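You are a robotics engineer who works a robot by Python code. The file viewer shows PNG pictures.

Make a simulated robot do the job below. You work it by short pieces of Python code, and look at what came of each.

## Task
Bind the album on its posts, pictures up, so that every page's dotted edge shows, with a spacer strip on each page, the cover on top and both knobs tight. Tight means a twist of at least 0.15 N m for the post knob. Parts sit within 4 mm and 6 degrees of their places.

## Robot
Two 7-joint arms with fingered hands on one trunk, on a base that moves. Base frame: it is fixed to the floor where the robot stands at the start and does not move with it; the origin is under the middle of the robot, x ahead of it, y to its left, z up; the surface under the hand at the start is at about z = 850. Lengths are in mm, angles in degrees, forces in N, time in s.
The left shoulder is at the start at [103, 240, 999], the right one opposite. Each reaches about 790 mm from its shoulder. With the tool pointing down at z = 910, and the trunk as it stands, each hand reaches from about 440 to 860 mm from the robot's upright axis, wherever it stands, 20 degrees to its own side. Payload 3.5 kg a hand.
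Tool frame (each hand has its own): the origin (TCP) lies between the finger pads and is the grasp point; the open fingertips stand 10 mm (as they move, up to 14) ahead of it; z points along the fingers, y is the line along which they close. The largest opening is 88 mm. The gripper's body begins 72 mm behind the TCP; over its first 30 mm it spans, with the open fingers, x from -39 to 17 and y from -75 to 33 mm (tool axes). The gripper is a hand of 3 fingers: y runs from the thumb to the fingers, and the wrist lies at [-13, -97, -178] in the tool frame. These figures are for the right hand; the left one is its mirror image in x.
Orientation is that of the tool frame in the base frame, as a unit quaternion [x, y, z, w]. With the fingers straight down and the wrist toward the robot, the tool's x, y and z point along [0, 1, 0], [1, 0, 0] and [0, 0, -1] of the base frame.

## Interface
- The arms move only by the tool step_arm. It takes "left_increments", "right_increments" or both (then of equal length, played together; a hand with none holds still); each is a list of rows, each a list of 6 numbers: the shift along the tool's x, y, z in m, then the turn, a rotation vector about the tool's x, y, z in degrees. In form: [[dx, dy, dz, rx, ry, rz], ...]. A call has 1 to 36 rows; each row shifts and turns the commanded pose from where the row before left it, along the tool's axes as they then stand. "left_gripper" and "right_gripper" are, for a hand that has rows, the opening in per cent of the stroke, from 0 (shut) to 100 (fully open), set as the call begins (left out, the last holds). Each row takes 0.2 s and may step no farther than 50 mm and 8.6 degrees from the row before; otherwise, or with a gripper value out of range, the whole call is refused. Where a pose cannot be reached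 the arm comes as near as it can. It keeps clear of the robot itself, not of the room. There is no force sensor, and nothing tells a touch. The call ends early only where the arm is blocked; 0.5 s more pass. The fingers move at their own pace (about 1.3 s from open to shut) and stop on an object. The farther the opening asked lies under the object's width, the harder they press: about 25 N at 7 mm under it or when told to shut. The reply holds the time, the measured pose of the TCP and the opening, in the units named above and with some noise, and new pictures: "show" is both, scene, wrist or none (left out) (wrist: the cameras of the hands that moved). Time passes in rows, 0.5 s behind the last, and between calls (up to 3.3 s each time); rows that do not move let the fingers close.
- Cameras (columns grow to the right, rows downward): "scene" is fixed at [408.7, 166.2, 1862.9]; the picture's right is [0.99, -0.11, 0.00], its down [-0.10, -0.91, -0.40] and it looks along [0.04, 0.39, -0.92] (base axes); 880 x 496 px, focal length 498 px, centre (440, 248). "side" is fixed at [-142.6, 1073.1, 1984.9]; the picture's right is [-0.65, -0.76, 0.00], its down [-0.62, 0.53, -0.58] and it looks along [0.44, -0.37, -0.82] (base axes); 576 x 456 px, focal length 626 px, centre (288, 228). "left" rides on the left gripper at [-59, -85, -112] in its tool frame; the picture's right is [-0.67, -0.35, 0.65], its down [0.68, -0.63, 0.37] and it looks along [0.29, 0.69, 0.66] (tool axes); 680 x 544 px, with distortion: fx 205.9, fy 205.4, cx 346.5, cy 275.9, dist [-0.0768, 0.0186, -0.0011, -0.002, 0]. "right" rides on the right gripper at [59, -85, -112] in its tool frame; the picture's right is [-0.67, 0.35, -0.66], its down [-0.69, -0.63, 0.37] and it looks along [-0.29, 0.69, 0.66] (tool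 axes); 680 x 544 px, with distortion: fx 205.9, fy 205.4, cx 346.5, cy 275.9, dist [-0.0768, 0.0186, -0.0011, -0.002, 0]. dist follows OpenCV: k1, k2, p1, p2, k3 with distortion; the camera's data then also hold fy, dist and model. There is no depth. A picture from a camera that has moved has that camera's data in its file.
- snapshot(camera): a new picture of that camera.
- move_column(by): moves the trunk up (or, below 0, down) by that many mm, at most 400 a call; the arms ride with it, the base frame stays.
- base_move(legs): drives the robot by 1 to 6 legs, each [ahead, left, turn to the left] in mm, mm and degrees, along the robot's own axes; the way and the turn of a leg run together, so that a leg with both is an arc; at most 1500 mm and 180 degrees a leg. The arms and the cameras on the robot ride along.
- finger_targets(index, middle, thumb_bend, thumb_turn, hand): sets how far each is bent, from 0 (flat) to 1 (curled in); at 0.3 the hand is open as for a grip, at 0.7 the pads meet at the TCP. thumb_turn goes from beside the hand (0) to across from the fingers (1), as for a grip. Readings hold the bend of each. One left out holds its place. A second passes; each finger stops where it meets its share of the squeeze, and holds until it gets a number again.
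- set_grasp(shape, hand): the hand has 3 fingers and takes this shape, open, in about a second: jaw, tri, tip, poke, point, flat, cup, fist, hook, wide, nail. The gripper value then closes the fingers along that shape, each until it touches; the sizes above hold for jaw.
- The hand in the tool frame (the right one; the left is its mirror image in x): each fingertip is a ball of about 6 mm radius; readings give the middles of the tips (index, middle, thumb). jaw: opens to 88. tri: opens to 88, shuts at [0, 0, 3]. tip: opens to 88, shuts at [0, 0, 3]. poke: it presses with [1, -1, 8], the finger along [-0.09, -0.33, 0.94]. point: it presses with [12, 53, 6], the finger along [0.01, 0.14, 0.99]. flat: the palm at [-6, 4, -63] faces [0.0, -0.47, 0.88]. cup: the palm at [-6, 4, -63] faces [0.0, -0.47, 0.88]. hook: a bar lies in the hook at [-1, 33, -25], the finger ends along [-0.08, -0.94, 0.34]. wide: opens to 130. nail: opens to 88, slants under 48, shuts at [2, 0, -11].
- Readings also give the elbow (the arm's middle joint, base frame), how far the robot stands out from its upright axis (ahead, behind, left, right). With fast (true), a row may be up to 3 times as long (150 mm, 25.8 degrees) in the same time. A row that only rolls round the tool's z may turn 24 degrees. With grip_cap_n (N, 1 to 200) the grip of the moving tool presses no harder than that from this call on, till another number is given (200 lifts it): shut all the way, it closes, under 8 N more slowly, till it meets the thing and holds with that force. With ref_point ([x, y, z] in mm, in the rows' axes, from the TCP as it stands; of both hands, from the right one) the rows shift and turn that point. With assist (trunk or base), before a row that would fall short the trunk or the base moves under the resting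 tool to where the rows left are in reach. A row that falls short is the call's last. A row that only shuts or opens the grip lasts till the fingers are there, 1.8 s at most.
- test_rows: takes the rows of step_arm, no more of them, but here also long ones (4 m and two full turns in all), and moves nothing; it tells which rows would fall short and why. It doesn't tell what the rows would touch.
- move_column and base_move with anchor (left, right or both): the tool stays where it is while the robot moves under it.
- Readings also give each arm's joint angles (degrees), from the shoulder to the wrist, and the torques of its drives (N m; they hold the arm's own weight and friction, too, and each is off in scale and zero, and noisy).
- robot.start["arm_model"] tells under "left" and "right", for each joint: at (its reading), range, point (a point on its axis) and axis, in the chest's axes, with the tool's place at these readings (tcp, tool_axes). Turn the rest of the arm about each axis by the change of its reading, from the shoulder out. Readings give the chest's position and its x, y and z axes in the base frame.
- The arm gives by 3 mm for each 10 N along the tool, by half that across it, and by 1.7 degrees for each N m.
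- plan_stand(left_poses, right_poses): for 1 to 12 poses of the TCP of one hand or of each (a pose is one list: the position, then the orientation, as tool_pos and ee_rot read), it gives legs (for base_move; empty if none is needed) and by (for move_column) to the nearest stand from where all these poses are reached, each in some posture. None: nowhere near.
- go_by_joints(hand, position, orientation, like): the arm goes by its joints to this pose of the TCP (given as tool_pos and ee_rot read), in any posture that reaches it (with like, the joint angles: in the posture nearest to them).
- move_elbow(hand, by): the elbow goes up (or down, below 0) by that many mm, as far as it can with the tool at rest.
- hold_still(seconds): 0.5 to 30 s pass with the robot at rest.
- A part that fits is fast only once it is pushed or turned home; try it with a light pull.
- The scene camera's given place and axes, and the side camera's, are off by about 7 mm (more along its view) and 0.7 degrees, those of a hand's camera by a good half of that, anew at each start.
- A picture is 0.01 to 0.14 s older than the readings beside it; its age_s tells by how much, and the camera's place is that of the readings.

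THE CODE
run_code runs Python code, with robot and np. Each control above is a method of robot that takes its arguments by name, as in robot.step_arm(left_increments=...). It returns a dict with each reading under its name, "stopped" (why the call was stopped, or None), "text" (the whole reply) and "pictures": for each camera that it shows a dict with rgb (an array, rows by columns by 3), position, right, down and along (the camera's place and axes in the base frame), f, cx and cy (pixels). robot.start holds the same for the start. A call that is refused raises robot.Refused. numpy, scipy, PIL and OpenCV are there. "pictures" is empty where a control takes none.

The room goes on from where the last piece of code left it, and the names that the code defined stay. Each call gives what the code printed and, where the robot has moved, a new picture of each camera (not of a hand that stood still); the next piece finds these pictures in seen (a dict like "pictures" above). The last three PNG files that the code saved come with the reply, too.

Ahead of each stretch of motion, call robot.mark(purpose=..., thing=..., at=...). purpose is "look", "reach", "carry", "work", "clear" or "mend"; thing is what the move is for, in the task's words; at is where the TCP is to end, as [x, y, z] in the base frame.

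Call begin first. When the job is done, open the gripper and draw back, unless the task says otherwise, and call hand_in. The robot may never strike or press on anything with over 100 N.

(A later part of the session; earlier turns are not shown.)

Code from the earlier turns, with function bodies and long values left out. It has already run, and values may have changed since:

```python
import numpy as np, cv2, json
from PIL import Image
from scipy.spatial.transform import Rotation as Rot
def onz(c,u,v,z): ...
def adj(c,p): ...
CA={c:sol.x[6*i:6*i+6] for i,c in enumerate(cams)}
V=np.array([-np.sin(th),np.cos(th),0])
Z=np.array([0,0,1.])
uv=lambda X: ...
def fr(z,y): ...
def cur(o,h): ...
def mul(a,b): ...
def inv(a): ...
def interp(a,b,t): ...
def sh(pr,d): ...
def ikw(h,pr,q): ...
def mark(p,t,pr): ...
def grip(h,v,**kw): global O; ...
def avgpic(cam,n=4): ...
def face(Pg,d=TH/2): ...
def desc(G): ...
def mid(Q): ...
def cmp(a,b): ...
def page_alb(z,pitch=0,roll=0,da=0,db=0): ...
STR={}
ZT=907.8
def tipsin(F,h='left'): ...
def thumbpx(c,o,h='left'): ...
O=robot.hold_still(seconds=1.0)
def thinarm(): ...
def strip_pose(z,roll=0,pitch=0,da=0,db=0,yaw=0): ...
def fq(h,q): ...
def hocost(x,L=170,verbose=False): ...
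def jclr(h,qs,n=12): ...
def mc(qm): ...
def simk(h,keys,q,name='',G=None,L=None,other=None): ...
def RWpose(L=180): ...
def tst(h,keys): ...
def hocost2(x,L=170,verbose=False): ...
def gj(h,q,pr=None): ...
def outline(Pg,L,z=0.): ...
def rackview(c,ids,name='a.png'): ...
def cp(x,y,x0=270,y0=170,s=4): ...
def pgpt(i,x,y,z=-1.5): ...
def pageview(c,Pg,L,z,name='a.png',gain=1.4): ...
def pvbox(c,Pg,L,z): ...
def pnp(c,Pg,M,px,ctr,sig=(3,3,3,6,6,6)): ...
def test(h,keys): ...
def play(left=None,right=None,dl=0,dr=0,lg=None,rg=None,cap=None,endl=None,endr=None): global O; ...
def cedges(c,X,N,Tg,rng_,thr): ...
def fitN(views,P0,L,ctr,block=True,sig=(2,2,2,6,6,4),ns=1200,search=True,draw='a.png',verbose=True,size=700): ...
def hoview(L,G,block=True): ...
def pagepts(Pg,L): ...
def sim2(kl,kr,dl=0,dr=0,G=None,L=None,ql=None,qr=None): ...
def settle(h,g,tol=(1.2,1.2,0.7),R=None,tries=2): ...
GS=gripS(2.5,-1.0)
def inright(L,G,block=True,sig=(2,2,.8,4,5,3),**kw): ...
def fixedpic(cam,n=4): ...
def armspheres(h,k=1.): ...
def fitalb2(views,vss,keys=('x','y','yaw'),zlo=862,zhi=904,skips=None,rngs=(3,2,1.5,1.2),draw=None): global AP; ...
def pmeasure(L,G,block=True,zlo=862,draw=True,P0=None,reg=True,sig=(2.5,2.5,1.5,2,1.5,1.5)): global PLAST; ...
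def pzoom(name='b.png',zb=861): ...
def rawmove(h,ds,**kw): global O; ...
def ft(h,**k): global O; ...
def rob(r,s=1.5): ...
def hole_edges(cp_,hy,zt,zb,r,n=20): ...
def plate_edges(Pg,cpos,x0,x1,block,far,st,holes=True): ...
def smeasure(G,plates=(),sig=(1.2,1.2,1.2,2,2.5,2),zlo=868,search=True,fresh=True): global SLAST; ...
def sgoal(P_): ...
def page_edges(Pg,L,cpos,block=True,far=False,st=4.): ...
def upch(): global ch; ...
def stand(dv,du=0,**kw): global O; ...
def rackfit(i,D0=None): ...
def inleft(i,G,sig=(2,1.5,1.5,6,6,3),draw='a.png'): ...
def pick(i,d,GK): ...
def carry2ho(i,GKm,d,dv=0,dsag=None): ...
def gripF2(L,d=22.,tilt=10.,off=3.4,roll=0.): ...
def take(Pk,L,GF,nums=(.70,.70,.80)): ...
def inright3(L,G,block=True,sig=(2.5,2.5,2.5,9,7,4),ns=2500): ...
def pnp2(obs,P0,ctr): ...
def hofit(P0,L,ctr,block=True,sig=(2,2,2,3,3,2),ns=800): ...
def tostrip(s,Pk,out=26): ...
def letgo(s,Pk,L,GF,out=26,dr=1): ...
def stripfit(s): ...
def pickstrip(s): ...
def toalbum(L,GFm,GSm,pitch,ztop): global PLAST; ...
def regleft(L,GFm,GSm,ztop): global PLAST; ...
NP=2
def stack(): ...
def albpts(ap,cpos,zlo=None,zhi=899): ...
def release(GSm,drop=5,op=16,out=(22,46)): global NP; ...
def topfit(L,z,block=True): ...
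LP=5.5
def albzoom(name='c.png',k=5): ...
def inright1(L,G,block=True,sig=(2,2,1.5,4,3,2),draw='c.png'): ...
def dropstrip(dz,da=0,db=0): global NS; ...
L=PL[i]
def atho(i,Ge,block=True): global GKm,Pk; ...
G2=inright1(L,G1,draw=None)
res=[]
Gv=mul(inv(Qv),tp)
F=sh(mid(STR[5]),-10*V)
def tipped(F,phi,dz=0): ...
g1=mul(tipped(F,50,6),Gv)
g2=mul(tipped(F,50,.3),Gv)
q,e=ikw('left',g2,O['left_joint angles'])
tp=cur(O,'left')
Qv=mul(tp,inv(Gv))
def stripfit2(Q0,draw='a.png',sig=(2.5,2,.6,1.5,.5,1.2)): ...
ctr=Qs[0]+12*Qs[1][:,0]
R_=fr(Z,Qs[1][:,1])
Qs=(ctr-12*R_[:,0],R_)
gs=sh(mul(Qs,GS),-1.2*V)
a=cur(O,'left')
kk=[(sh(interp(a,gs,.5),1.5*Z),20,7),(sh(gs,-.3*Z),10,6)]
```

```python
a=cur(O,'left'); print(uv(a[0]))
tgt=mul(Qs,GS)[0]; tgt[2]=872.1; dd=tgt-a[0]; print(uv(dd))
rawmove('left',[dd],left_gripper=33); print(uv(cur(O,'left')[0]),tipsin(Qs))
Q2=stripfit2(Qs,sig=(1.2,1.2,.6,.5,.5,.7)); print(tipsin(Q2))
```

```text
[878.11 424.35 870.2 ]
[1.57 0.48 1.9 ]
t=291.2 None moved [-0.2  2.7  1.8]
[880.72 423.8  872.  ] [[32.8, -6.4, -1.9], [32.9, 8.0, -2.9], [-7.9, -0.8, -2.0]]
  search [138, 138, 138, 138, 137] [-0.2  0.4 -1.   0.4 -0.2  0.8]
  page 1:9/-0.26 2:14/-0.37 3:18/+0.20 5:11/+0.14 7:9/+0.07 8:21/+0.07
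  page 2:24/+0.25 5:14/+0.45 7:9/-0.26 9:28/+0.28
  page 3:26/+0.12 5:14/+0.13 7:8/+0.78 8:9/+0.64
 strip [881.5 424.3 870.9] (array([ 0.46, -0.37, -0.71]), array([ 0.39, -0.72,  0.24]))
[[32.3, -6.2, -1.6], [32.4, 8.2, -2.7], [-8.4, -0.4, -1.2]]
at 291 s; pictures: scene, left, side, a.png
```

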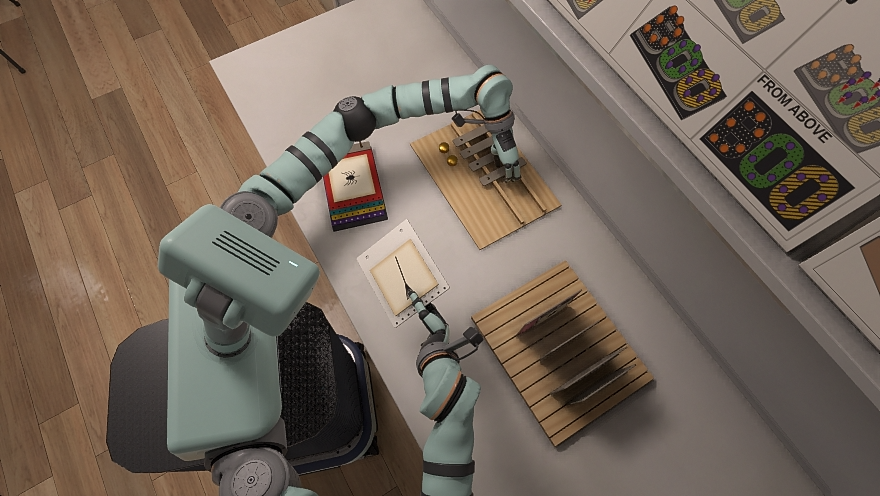

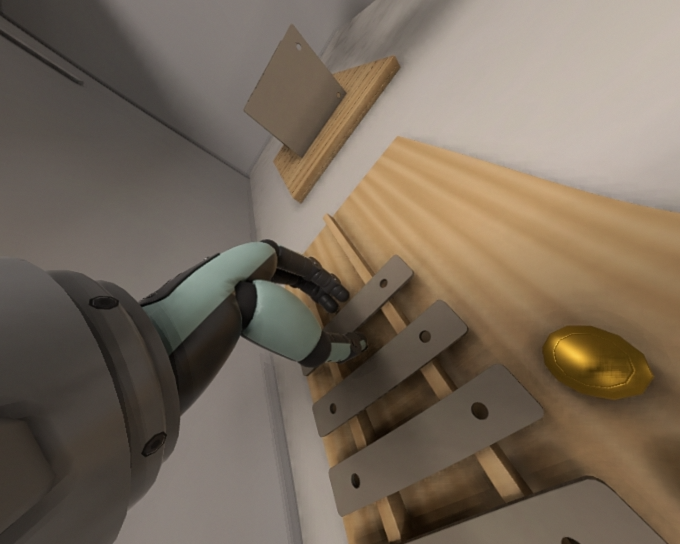

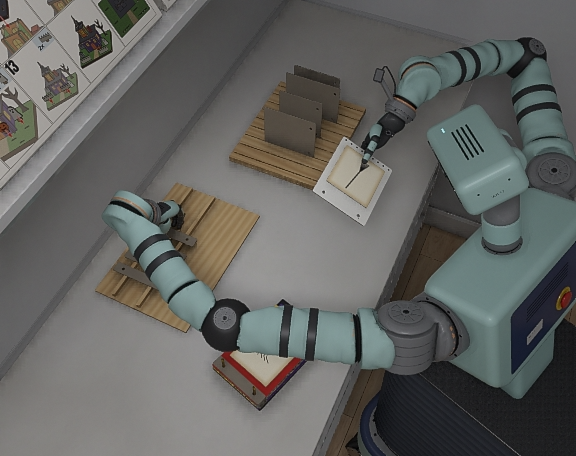

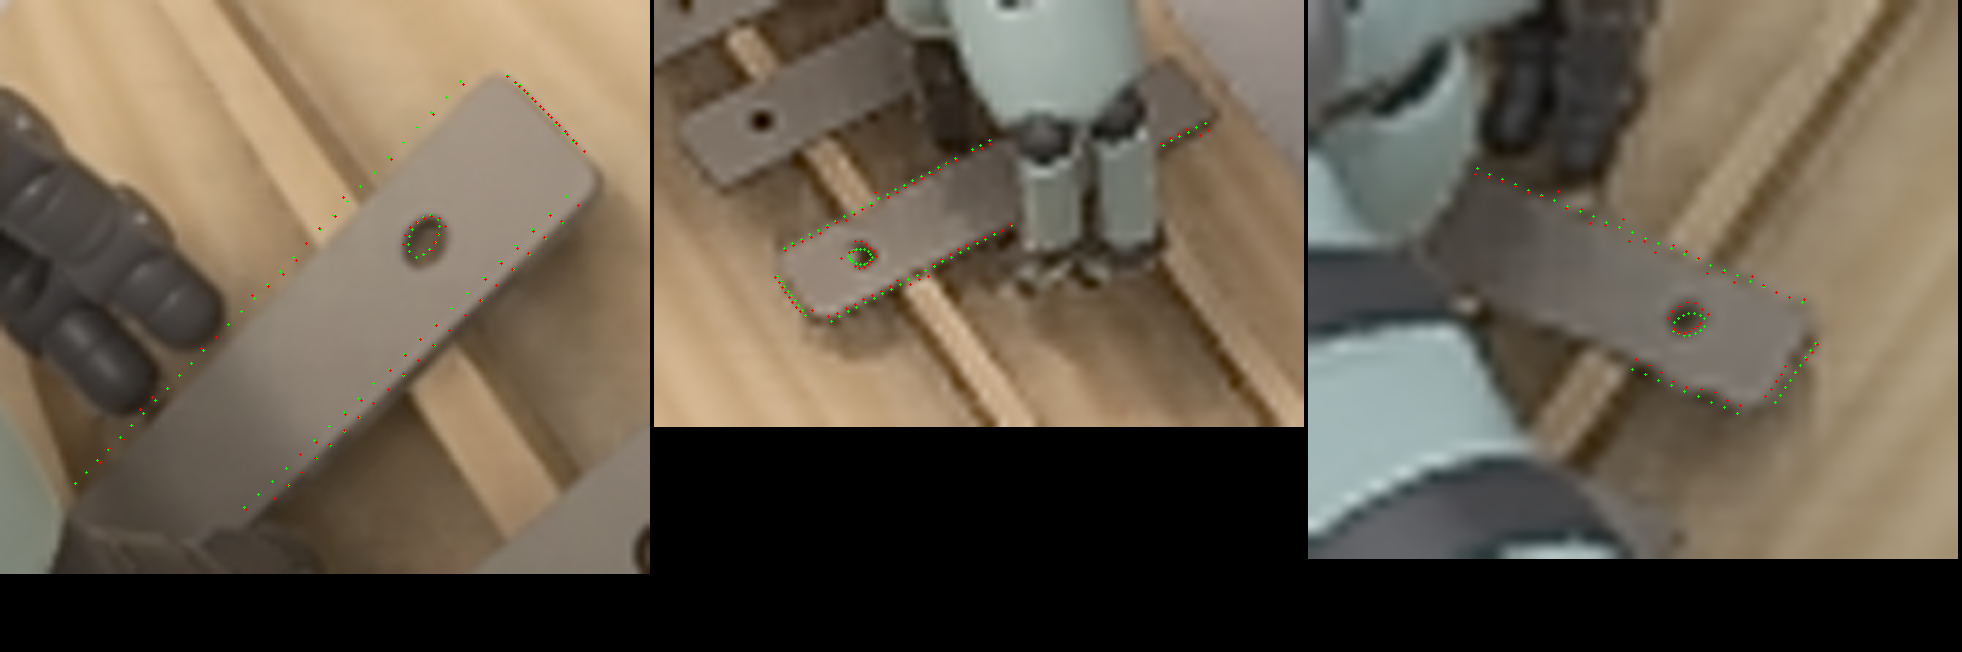

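```python
def stripinhand(G0,sig=(1.5,1.5,1.5,1,1,1),draw='a.png'):
    c=adj(avgpic('left',5),CA['left']); tp=cur(O,'left'); Q=face(fitN([(c,thumbpx(None,O),1.)],mid(mul(tp,inv(G0))),'strip',(12,0,0),False,sig=sig,size=700,draw=draw)); G=mul(inv(Q),tp); print(desc(G),tipsin(Q)); return G
Gt=stripinhand(mul(inv(Qs),cur(O,'left')))
c=seen['left']; print(uv(np.array(c['position'])), uv(cur(O,'left')[0]+cur(O,'left')[1]@np.array([-59,-85,-112])))
for k in range(3):
    r=robot.snapshot(camera='left'); print({k:v for k,v in r.items() if k not in('pictures','text')}, uv(np.array(r['pictures']['left']['position'])))
```

```text
search [76, 75, 75, 75, 75] [-0.9 -0.1 -0.5  0.  -0.2  1.1]
  page 1:9/-0.06 2:16/-0.22 3:31/+0.16 5:10/-0.08 7:9/+0.24 8:22/+0.35
pos [ 9.6 -1.   5.9] z_tool [ 0.04  0.03 -1.  ] y_tool [ 1.   -0.02  0.03] [[29.4, -6.6, 4.3], [29.7, 7.8, 3.2], [-11.2, -0.5, 2.6]]
[818.01 510.31 982.1 ] [819.4  509.89 981.9 ]
{'stopped': None, 'taken': ''} [818.01 510.31 982.1 ]
{'stopped': None, 'taken': ''} [818.01 510.31 982.1 ]
{'stopped': None, 'taken': ''} [818.01 510.31 982.1 ]
at 291 s; pictures: a.png
```

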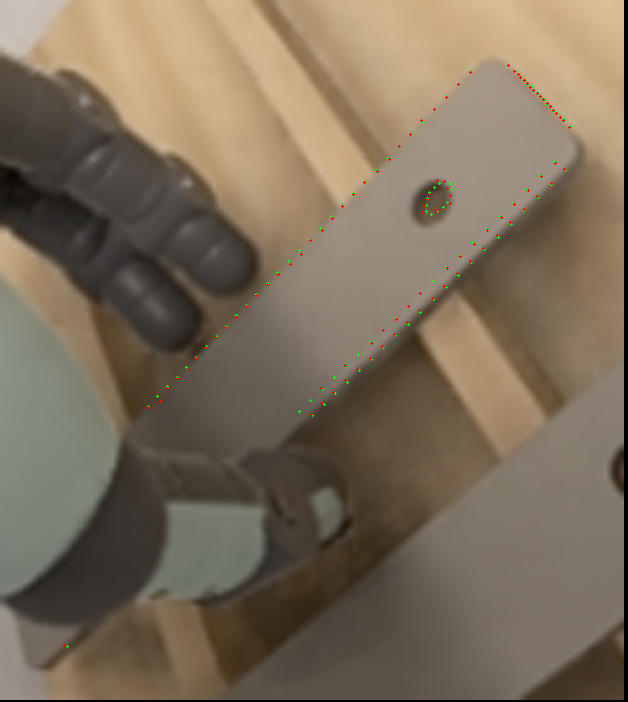

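```python
c=adj(avgpic('left',8),CA['left']); tp=cur(O,'left'); Qb=mul(tp,inv(Gt)); ctr=Qb[0]+Qb[1]@np.array([12,-20,0]); ray=ctr-np.array(c['position']); ray/=abs(ray[2])
ims=[]
for dz in(3,4.5,6):
    Q0=(Qb[0]-dz*ray,Qs[1])
    Q=face(fitN([(c,thumbpx(None,O),1.)],mid(Q0),'strip',(12,0,0),False,sig=(1,1,1,.4,.4,.7),size=620,search=False,draw='t.png')); G=mul(inv(Q),tp); print(dz,desc(G),tipsin(Q)); ims.append(np.array(Image.open('t.png')))
import os; os.remove('t.png')
Image.fromarray(np.concatenate(ims,1)).save('a.png')
```

```text
page 1:6/+0.07 2:12/-0.02 3:32/+0.31 5:5/+0.28 7:5/+0.30 8:22/+0.45
3 pos [9.4 0.2 6.5] z_tool [ 0.01  0.04 -1.  ] y_tool [ 1.   -0.02  0.01] [[29.2, -5.4, 4.4], [29.4, 9.1, 3.3], [-11.4, 0.6, 3.7]]
  page 1:6/+0.10 2:14/+0.05 3:31/+0.37 5:6/+0.06 7:5/+0.32 8:22/+0.51
4.5 pos [10.1  0.3  5.5] z_tool [ 0.01  0.04 -1.  ] y_tool [ 1.   -0.02  0.01] [[29.9, -5.3, 3.5], [30.1, 9.1, 2.4], [-10.7, 0.7, 2.7]]
  page 1:9/-0.13 2:22/-0.04 3:30/+0.07 5:5/+0.52 7:8/+0.15 8:18/+0.22
6 pos [14.6  2.6  1. ] z_tool [-0.    0.04 -1.  ] y_tool [ 1.   -0.01 -0.  ] [[34.3, -2.8, -1.4], [34.5, 11.6, -2.3], [-6.3, 2.9, -1.5]]
at 291 s; pictures: a.png
```

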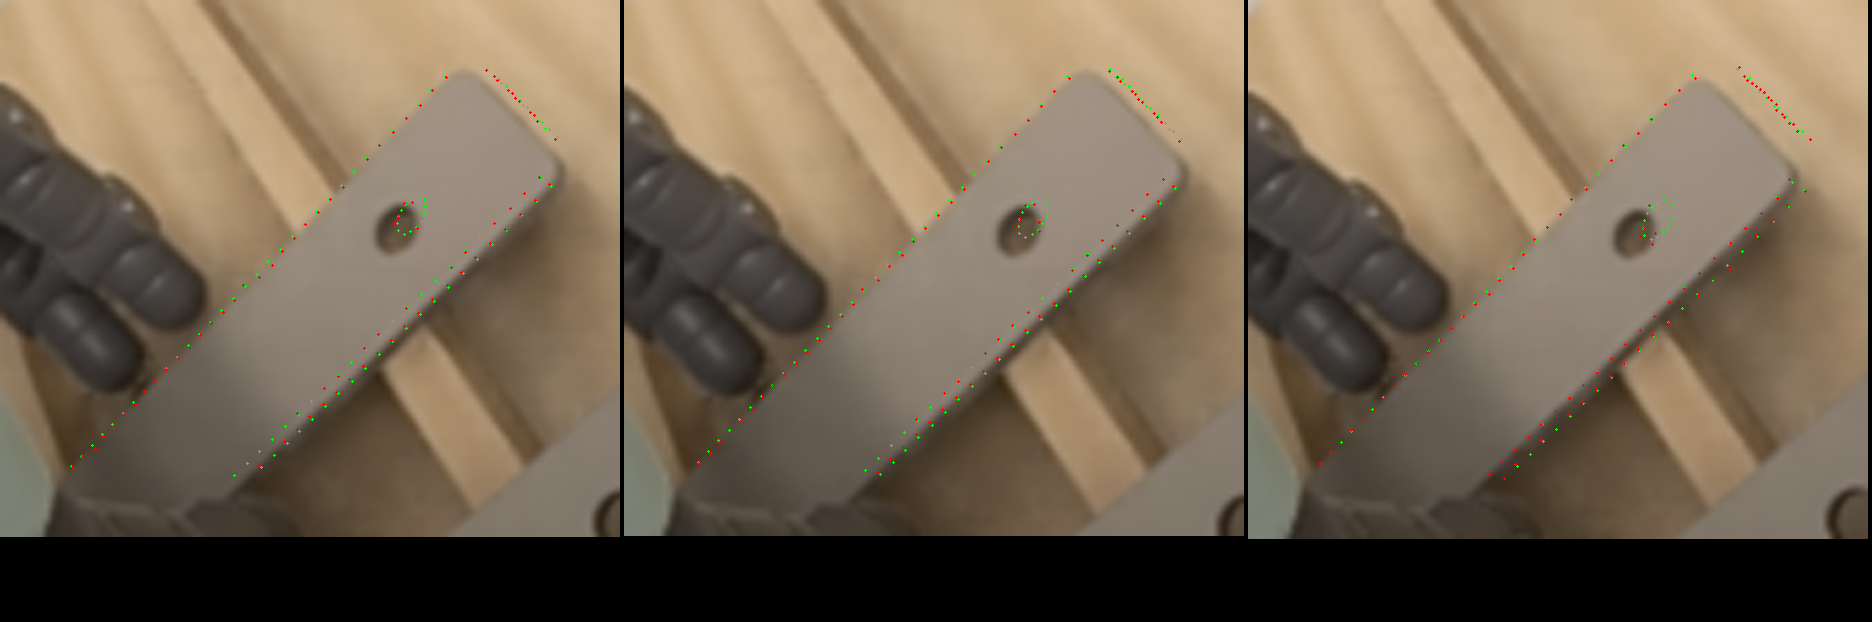

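```python
ims=[]
for k in(4,3):
    Q=face(fitN([(c,thumbpx(None,O),1.)],mid(STR[k]),'strip',(12,0,0),False,sig=(1.5,1.5,1.5,.3,.3,.7),size=800,ns=1500,draw='t.png')); print(k,uv(Q[0]+12*Q[1][:,0]).round(1),cmp(STR[k],Q)); ims.append(np.array(Image.open('t.png')))
os.remove('t.png'); h=min(x.shape[0] for x in ims)
Image.fromarray(np.concatenate([x[:h] for x in ims],1)).save('a.png'); print(uv(tp[0]))
for px in[(383.3,282.6)]:
    print(uv(onz(c,px,871.)))
```

```text
search [136, 136, 136, 136, 135] [-0.7  0.8 -0.8  0.  -0.1 -0.2]
  page 0:9/+0.01 1:9/-0.34 2:45/+0.05 3:45/-0.02 4:12/+0.07 5:15/+0.13 7:9/+0.14 8:29/-0.21
4 [881.4 470.6 870.2] (array([-1.1 ,  0.26, -1.33]), array([-0.07,  0.14, -0.25]))
  search [134, 134, 134, 133, 133] [-0.3  1.  -2.2  0.1  0.1 -0. ]
  page 0:9/+0.10 1:9/-0.03 2:45/-0.09 3:45/-0.15 4:14/+0.09 5:16/+0.24 7:9/+0.56
3 [882.8 509.7 869.1] (array([-0.27,  0.78, -2.38]), array([ 0.42, -0.06, -0.15]))
[880.72 423.8  872.  ]
Traceback (most recent call last):
  File "code198", line 7, in <module>
    print(uv(onz(c,px,871.)))
             ~~~^^^^^^^^^^^
TypeError: onz() missing 1 required positional argument: 'z'
at 291 s; pictures: a.png
```

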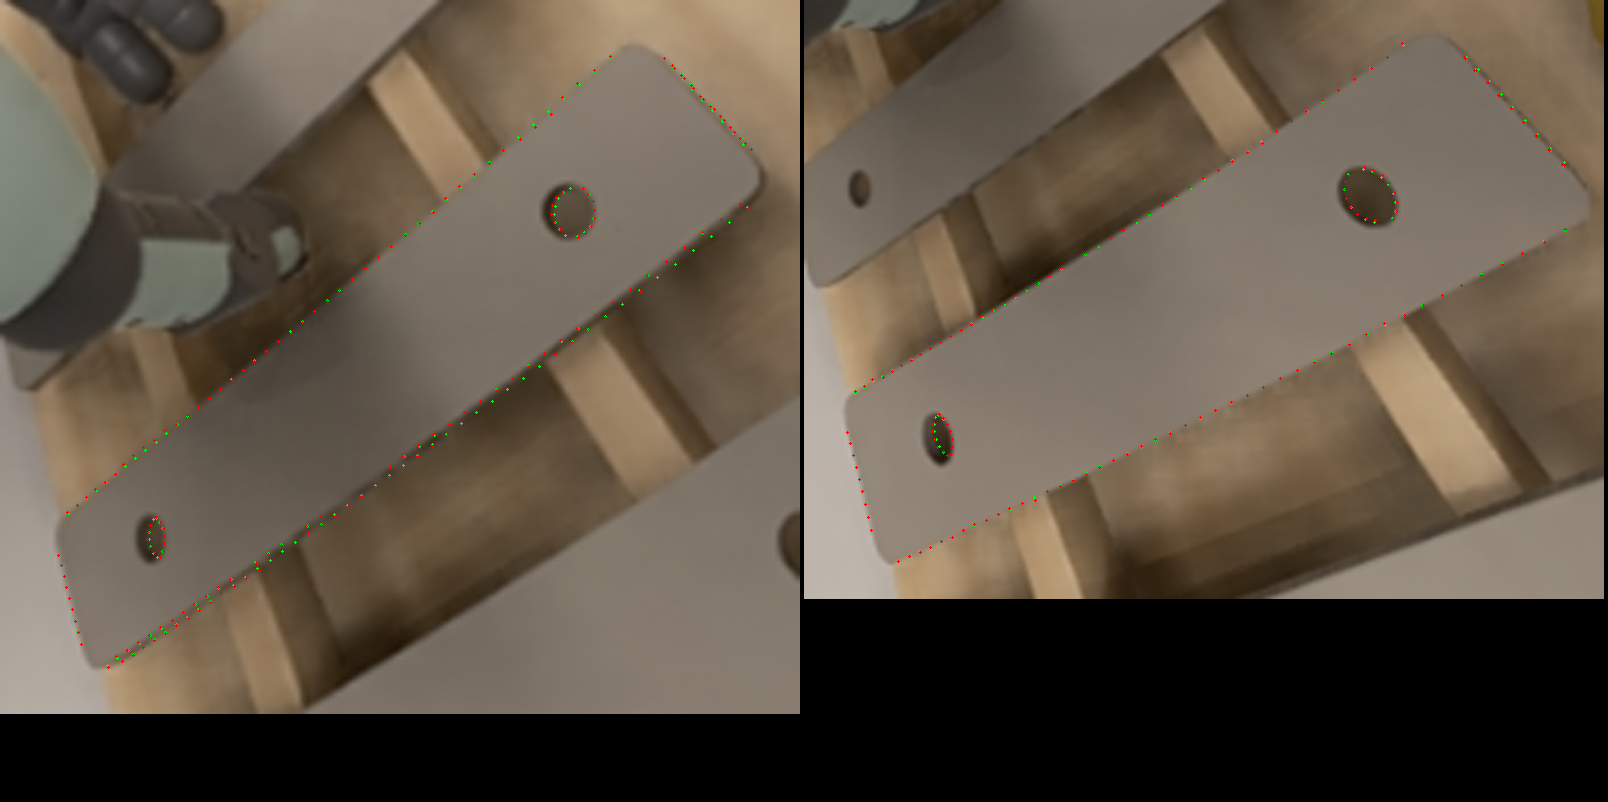

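```python
grip('left',0,grip_cap_n=7); a=cur(O,'left')
tips=np.array(O['left_fingertips']); gapy=tips[:2,1].mean()-tips[2,1]; print('gap',gapy)
if gapy>28.5:
    mark('carry','spacer strip',mul(strip_pose(915,da=-72,db=80),GS)); play(left=[(sh(a,16*Z),8,5)]); print(O['left_fingertips'])
    GSm=stripinhand(GS,sig=(1,1.5,1,4,3,4))
```

```text
t=292.4 None [880.68 423.71 871.9 ] open 19.4 [[-5.4, 14.7, 3.0], [8.6, 15.7, 3.0], [0.1, -16.6, 2.4]] [0.62, 0.62, 0.6, 1.0]
gap 31.8
t=293.7 left rows 4/4 err [0.2 0.8 0.6] [0. 0. 0.] open 19.1 q [92, 66, -53, 54, -96, 98, 86]
[[-5.4, 14.1, 2.8], [8.6, 15.7, 3.0], [0.1, -16.6, 2.4]]
  search [71, 71, 71, 71, 70] [-0.1 -1.1 -0.3 -0.4 -1.7  2.7]
  page 1:9/-0.19 2:21/-0.03 3:27/-0.03 5:14/-0.12 7:9/+0.21 8:19/+0.09
pos [12.3 -0.8  1. ] z_tool [ 0.01  0.05 -1.  ] y_tool [ 1.   -0.03  0.01] [[26.2, -6.5, -2.0], [28.2, 7.4, -1.5], [-4.3, -0.1, -1.5]]
at 294 s; pictures: scene, left, side, a.png
```

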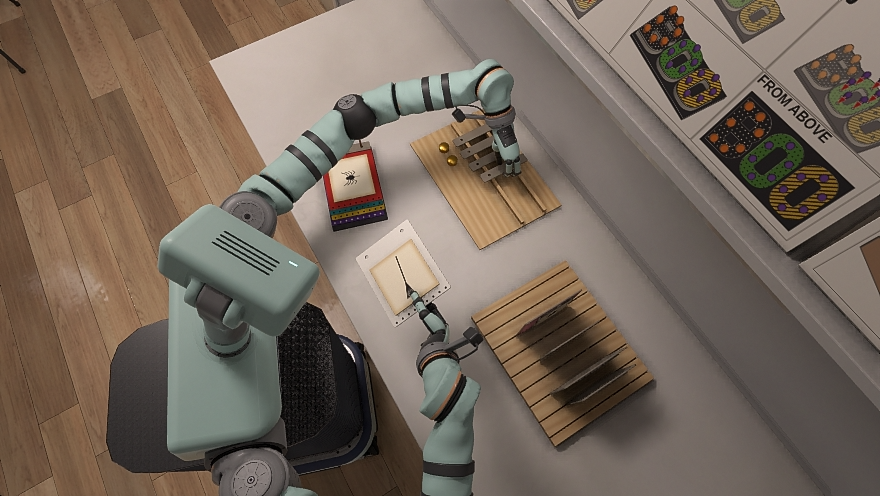

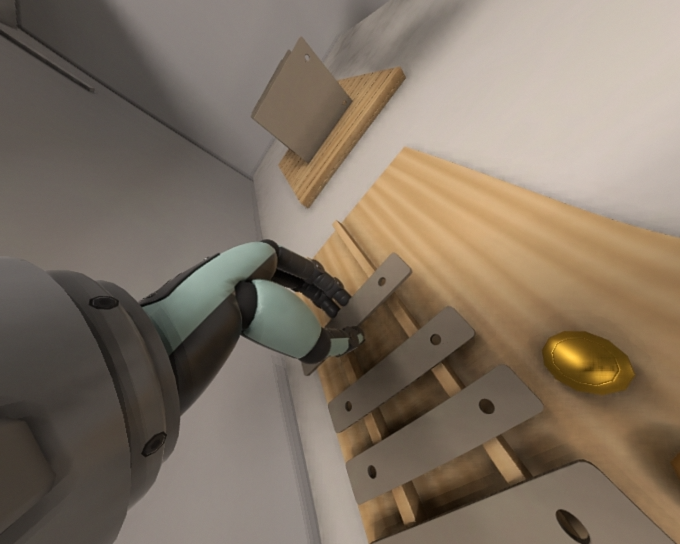

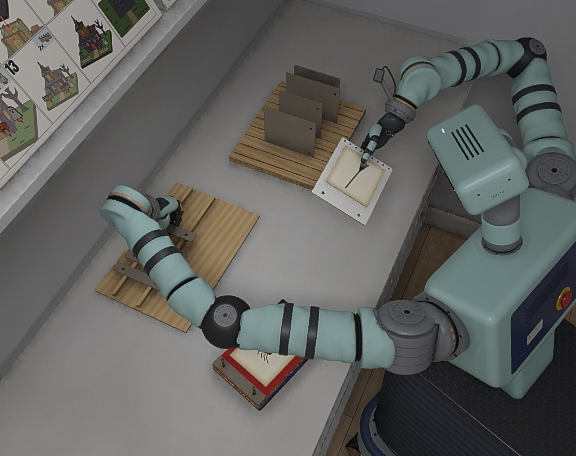

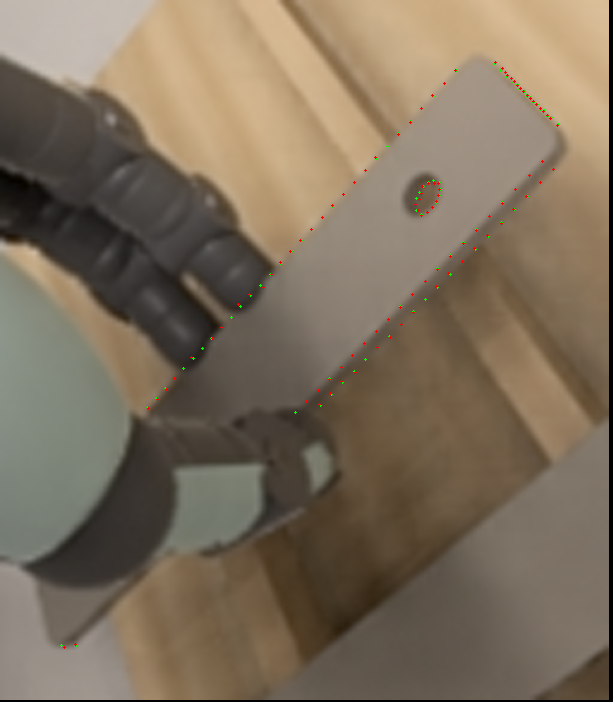

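```python
G2=inright1(L,G2,draw=None); print(O['right_fingertips'])
GFm=inright3(L,G2,sig=(1.5,1.5,1,3,3,2),ns=1200)
_=toalbum(L,GFm,GSm,6,854+LP*NP)
GFm=pmeasure(L,GFm,reg=False,draw=True,sig=(2.5,2.5,3,4,2,1.5)); print(O['right_fingertips'])
```

```text
search [131, 131, 131, 131, 131] [-1.1  3.2 -1.   0.6 -0.3 -1.3]
  page 0:36/+0.03 1:36/+0.00 2:28/+0.02 3:13/-0.10 9:2/+0.25 10:24/-0.50 11:18/+0.09 12:23/+0.00 13:10/+0.60
 in right pos [126.7   2.    0.5] z_tool [-1.   -0.    0.05] y_tool [-0.05 -0.02 -1.  ] [[124.0, 8.0, -2.8], [125.0, -4.8, -3.8], [125.4, 2.9, 9.0]]
[[6.0, 3.3, 2.5], [-6.7, 4.5, 1.5], [0.7, -8.4, 1.8]]
  search [376, 376, 376, 376, 375] [ 0.4  0.6  0.7 -0.1  0.1 -0.1]
  page 0:10/+0.72 1:36/+0.01 2:27/+0.00 3:13/-0.00 9:2/+0.69 10:9/+0.69 11:19/-0.01 12:23/+0.06 13:10/+0.63
  page 1:27/-0.10 2:28/+0.40 4:16/-0.04 5:13/+0.11 6:36/-0.21 9:20/+0.30 10:20/+0.08 11:24/+0.67 12:23/+0.66 13:16/+0.28
  page 1:36/+0.06 3:22/+0.61 4:16/+0.10 5:14/+0.30 6:36/+0.26 8:28/+0.52 10:24/+0.12 11:24/-0.05 12:23/-0.28 13:17/+0.64
 in right pos [125.9   0.6  -0. ] z_tool [-1.    0.    0.05] y_tool [-0.05 -0.01 -1.  ] [[123.3, 6.6, -3.2], [124.2, -6.2, -4.4], [124.6, 1.4, 8.5]]
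gap [157, 157, 157, 150, 133, 118, 103, 93, 89, 91, 96, 93, 89]
err 0 margins 28 19 J4min 54 [63, 119, -60, 80, -64, 113, 33] m28 [132, 24, -83, 110, -107, 35, 28] m34
t=296.6 left rows 12/12 err [-2.  -0.5 -1.7] [-0.4  0.3 -0.4] open 19.1 q [61, 121, -59, 82, -60, 110, 34]
t=296.6 right rows 10/12 err [-2.5 -0.6 -0.7] [ 0.1 -0.3 -0.1] open 0.4 q [132, 24, -82, 111, -109, 36, 30]
  alb 0:25/-0.04 4:12/+0.05 5:12/-0.09 6:14/+0.37 7:14/+0.18 8:8/+0.00 9:9/-0.04 cam [ 0.92  0.59  0.39 -0.02  0.03 -0.06]
  alb 1:9/+0.01 2:4/-0.11 cam [-0.01  0.   -0.   -0.   -0.   -0.  ]
  alb 1:45/-0.02 3:3/-0.10 cam [-0.01  0.   -0.   -0.   -0.    0.  ]
  album shift [-0.36  0.  ] yaw 0.01
  search [425, 424, 421, 417, 417] [  0.1  -0.6   5.6 -20.5   2.9   2.2]
  page 0:36/+0.07 1:36/-0.08 2:28/-0.31 3:2/-0.22 8:28/+0.28 10:24/+0.18 11:24/+0.35 12:23/-0.36 13:19/-0.02
  page 0:36/-0.12 2:28/+0.31 4:14/+0.06 5:14/+0.26 7:36/+0.38 9:19/+0.46 10:24/-0.07 11:24/-0.39 12:23/+0.14 13:16/+0.16
  page 0:36/+0.40 3:20/+0.27 4:14/+0.26 5:14/+0.49 7:36/+0.30 8:28/+0.79 10:24/+0.39 11:24/-0.45 12:23/-0.68 13:16/+0.54
 near [ 75.67  -1.34 976.16]  far [ 74.44  -6.48 947.99] pitch 2.8 roll 20.6
  pos [127.   -2.3  -0.4] z_tool [-1.    0.03  0.01] y_tool [ 0.    0.34 -0.94]
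[[4.1, 5.8, 3.6], [-10.5, 1.9, 1.7], [4.0, -7.5, 1.7]]
at 297 s; pictures: scene, right, left, side, b.png, a.png
```

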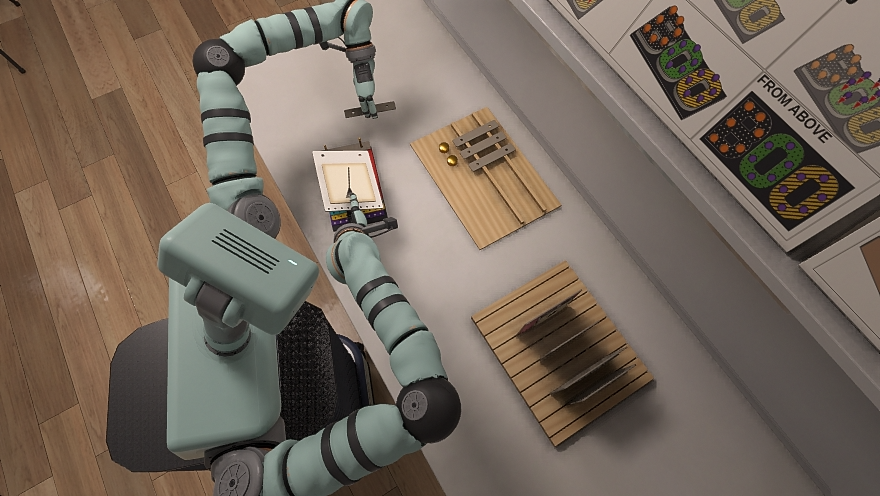

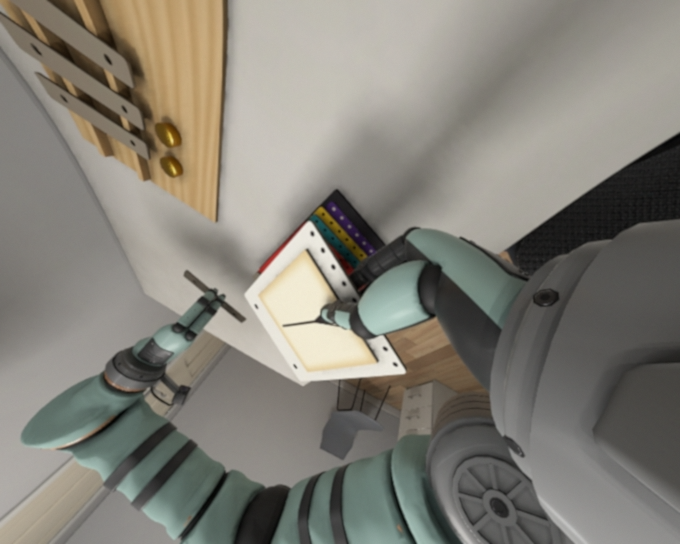

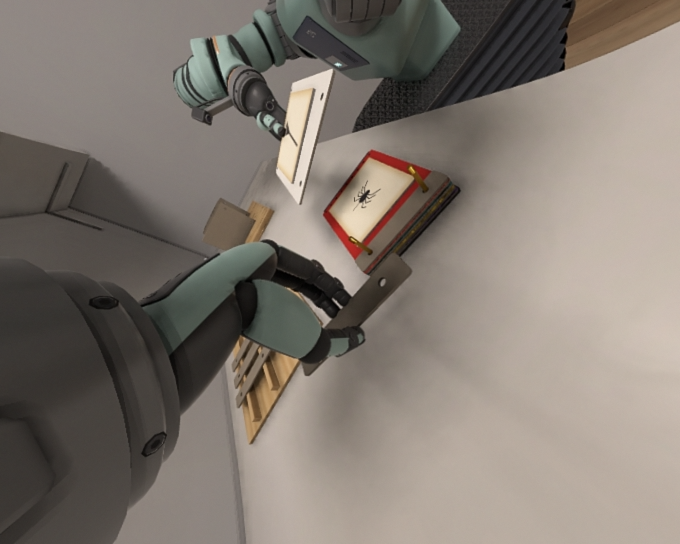

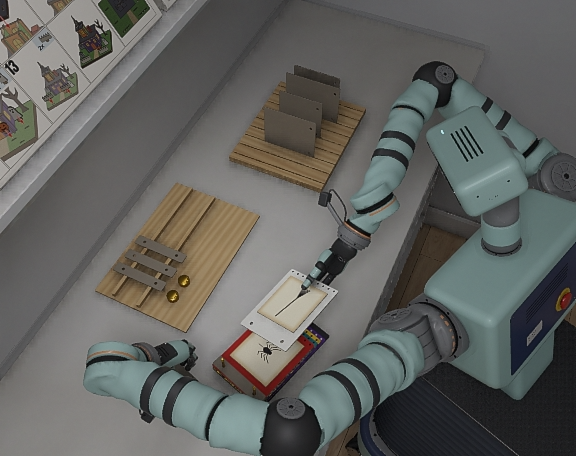

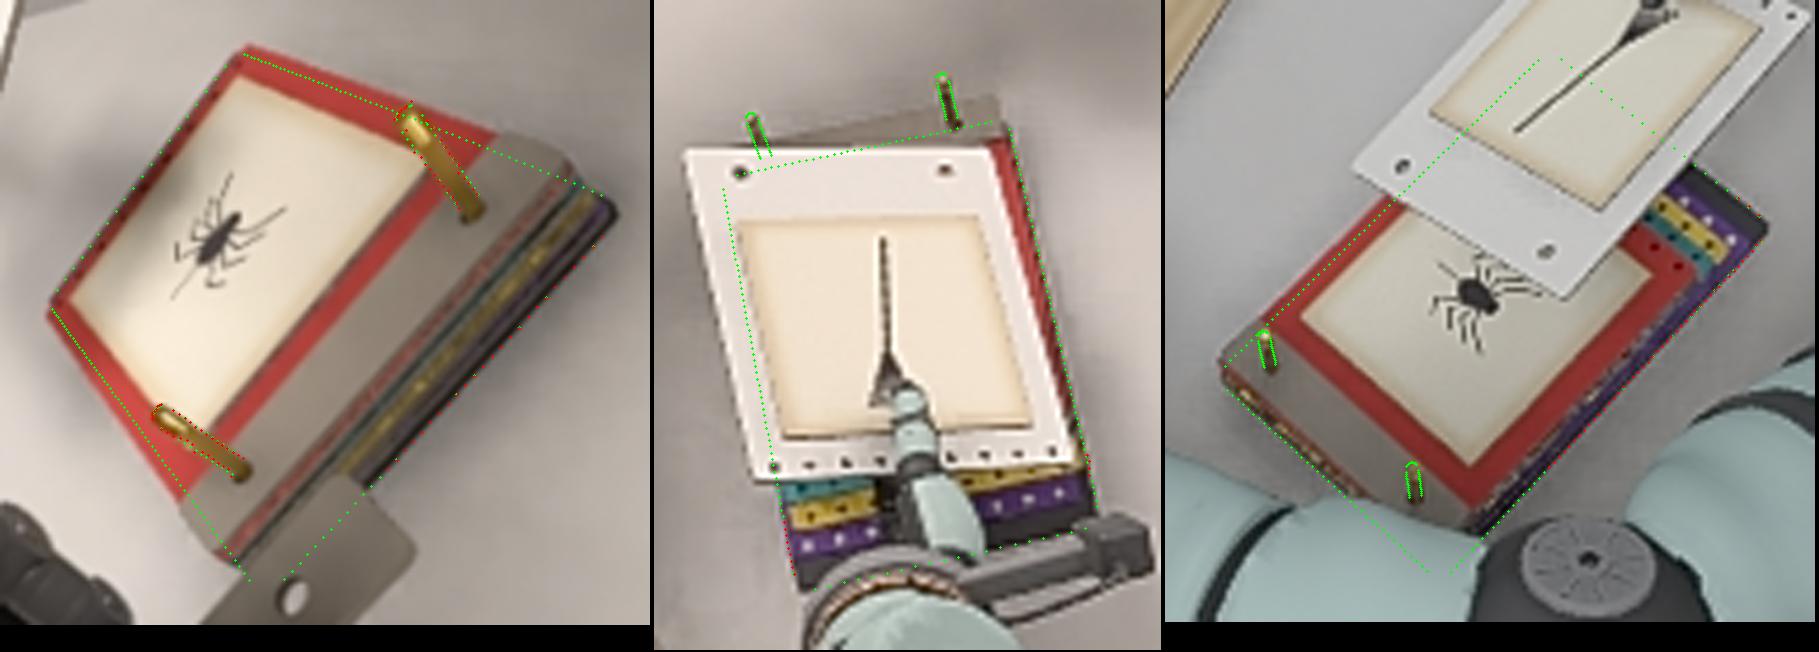

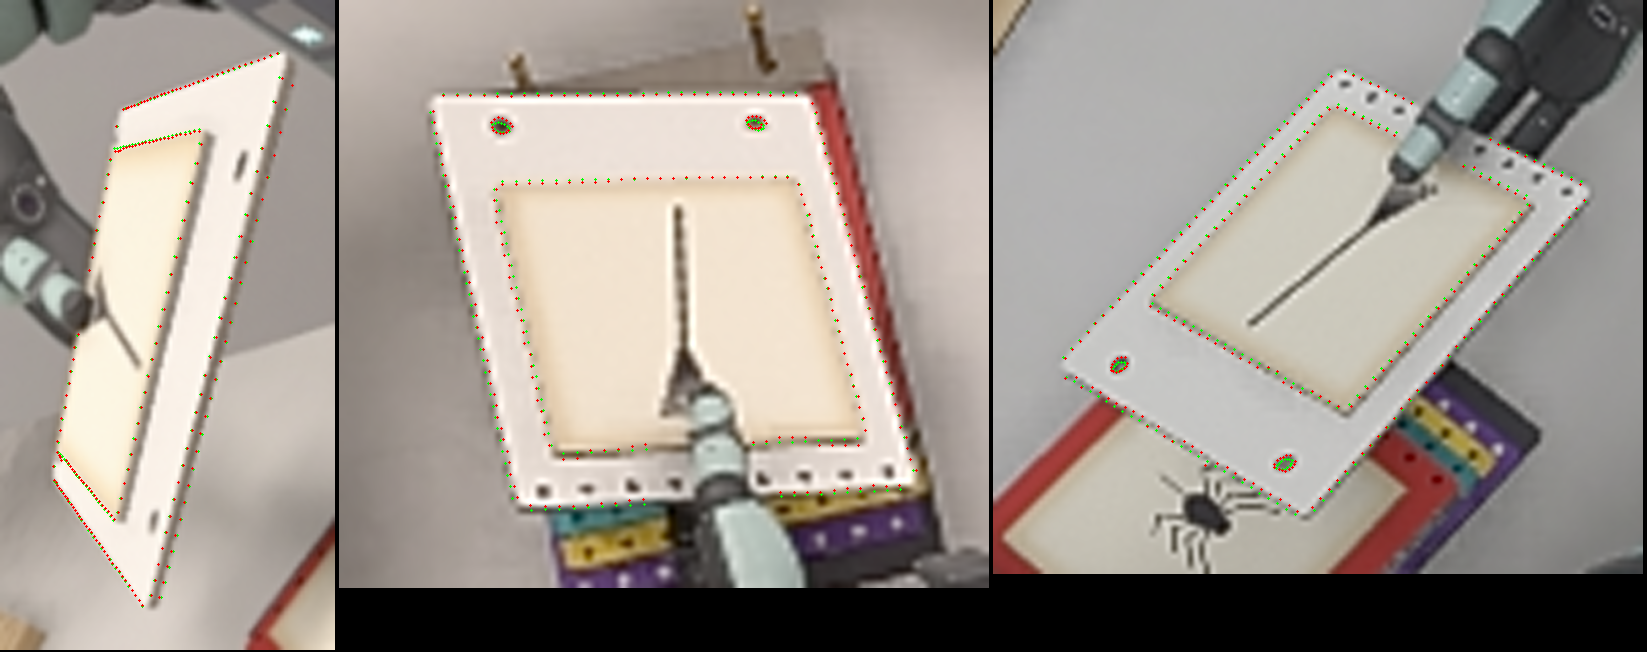

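```python
zu=854+LP*NP
kk=[(mul(page_alb(ZT+22,6,da=20),GFm),25,5),(mul(page_alb(ZT+8,6),GFm),12,4)]
test('right',kk+[mul(page_alb(892,10),GFm),mul(page_alb(zu+3.5,15),GFm)])
q=np.array(O['right_joint angles'])
for k in kk+[(mul(page_alb(zu+3.5,15),GFm),)]:
    q,e=ikw('right',k[0],q); print(fq('right',q),round(e,1),uv(k[0][0]).round())
print(O['right_bend'],O['right_opening'])
```

```text
right every row is in reach
[142, 10, -90, 102, -131, 41, 41] m28 0.0 [552. 535. 943.]
[141, 6, -91, 97, -132, 40, 41] m29 0.0 [558. 554. 929.]
[147, 3, -94, 92, -111, 39, 27] m23 0.3 [559. 557. 910.]
[0.7, 0.72, 0.69, 1.0] 0.4
at 297 s; pictures: scene, side
```

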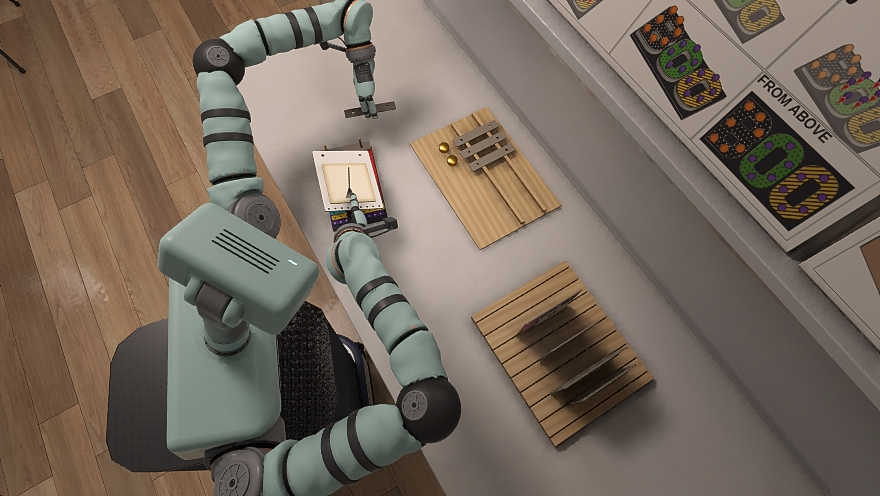

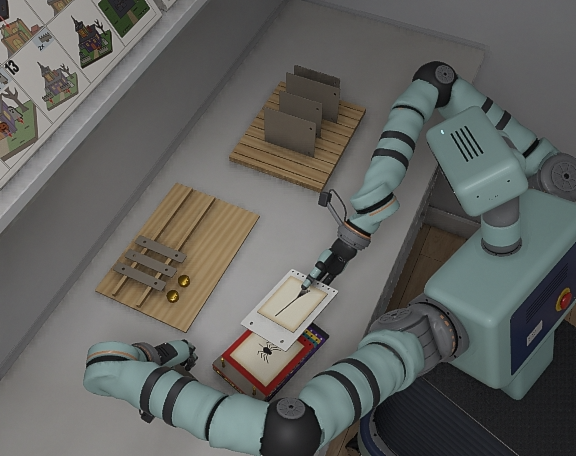

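```python
play(right=[(mul(page_alb(ZT+28,6,da=22),GFm),22,4),(mul(page_alb(ZT+14,6),GFm),12,4)])
GFm=pmeasure(L,GFm,reg=False,draw=True,sig=(2.5,2.5,3,6,2,1.5)); print(O['right_fingertips'])
```

```text
t=299.4 right rows 9/9 err [ 0.7  2.1 -0.2] [ 0.1 -0.2  0.2] open 0.9 q [123, 4, -75, 98, -141, 61, 18]
  search [230, 210, 192, 188, 186] [-5.3  1.8  5.3 23.8  0.8 -2.7]
  page 0:13/-0.38 1:15/-0.19 2:17/+0.01 3:16/+0.15 4:10/-0.05 5:6/-0.21 8:12/-0.15 10:16/+0.15 11:14/-0.20 12:11/-0.03 13:11/+0.11
  page 1:33/+0.17 2:25/+0.36 4:12/+0.61 5:12/-0.37 6:35/+0.60 9:17/+0.45 10:23/-0.76 11:24/-0.46 12:16/+0.35 13:6/-0.21
  page 1:25/-0.05 3:17/-0.18 4:14/+0.00 6:34/-0.17 8:6/-0.41 10:19/-0.14 11:21/+0.50 12:4/+0.80 13:12/-0.11
 near [ -7.71   4.74 909.02]  far [ -8.79  -3.03 943.4 ] pitch 5.0 roll -25.5
  pos [132.6  -0.7  -3.4] z_tool [-1.   -0.   -0.01] y_tool [ 0.01 -0.1  -0.99]
[[6.1, 3.7, 3.0], [-6.4, 6.8, 2.5], [-2.4, -5.9, 1.5]]
at 299 s; pictures: scene, right, side, a.png
```

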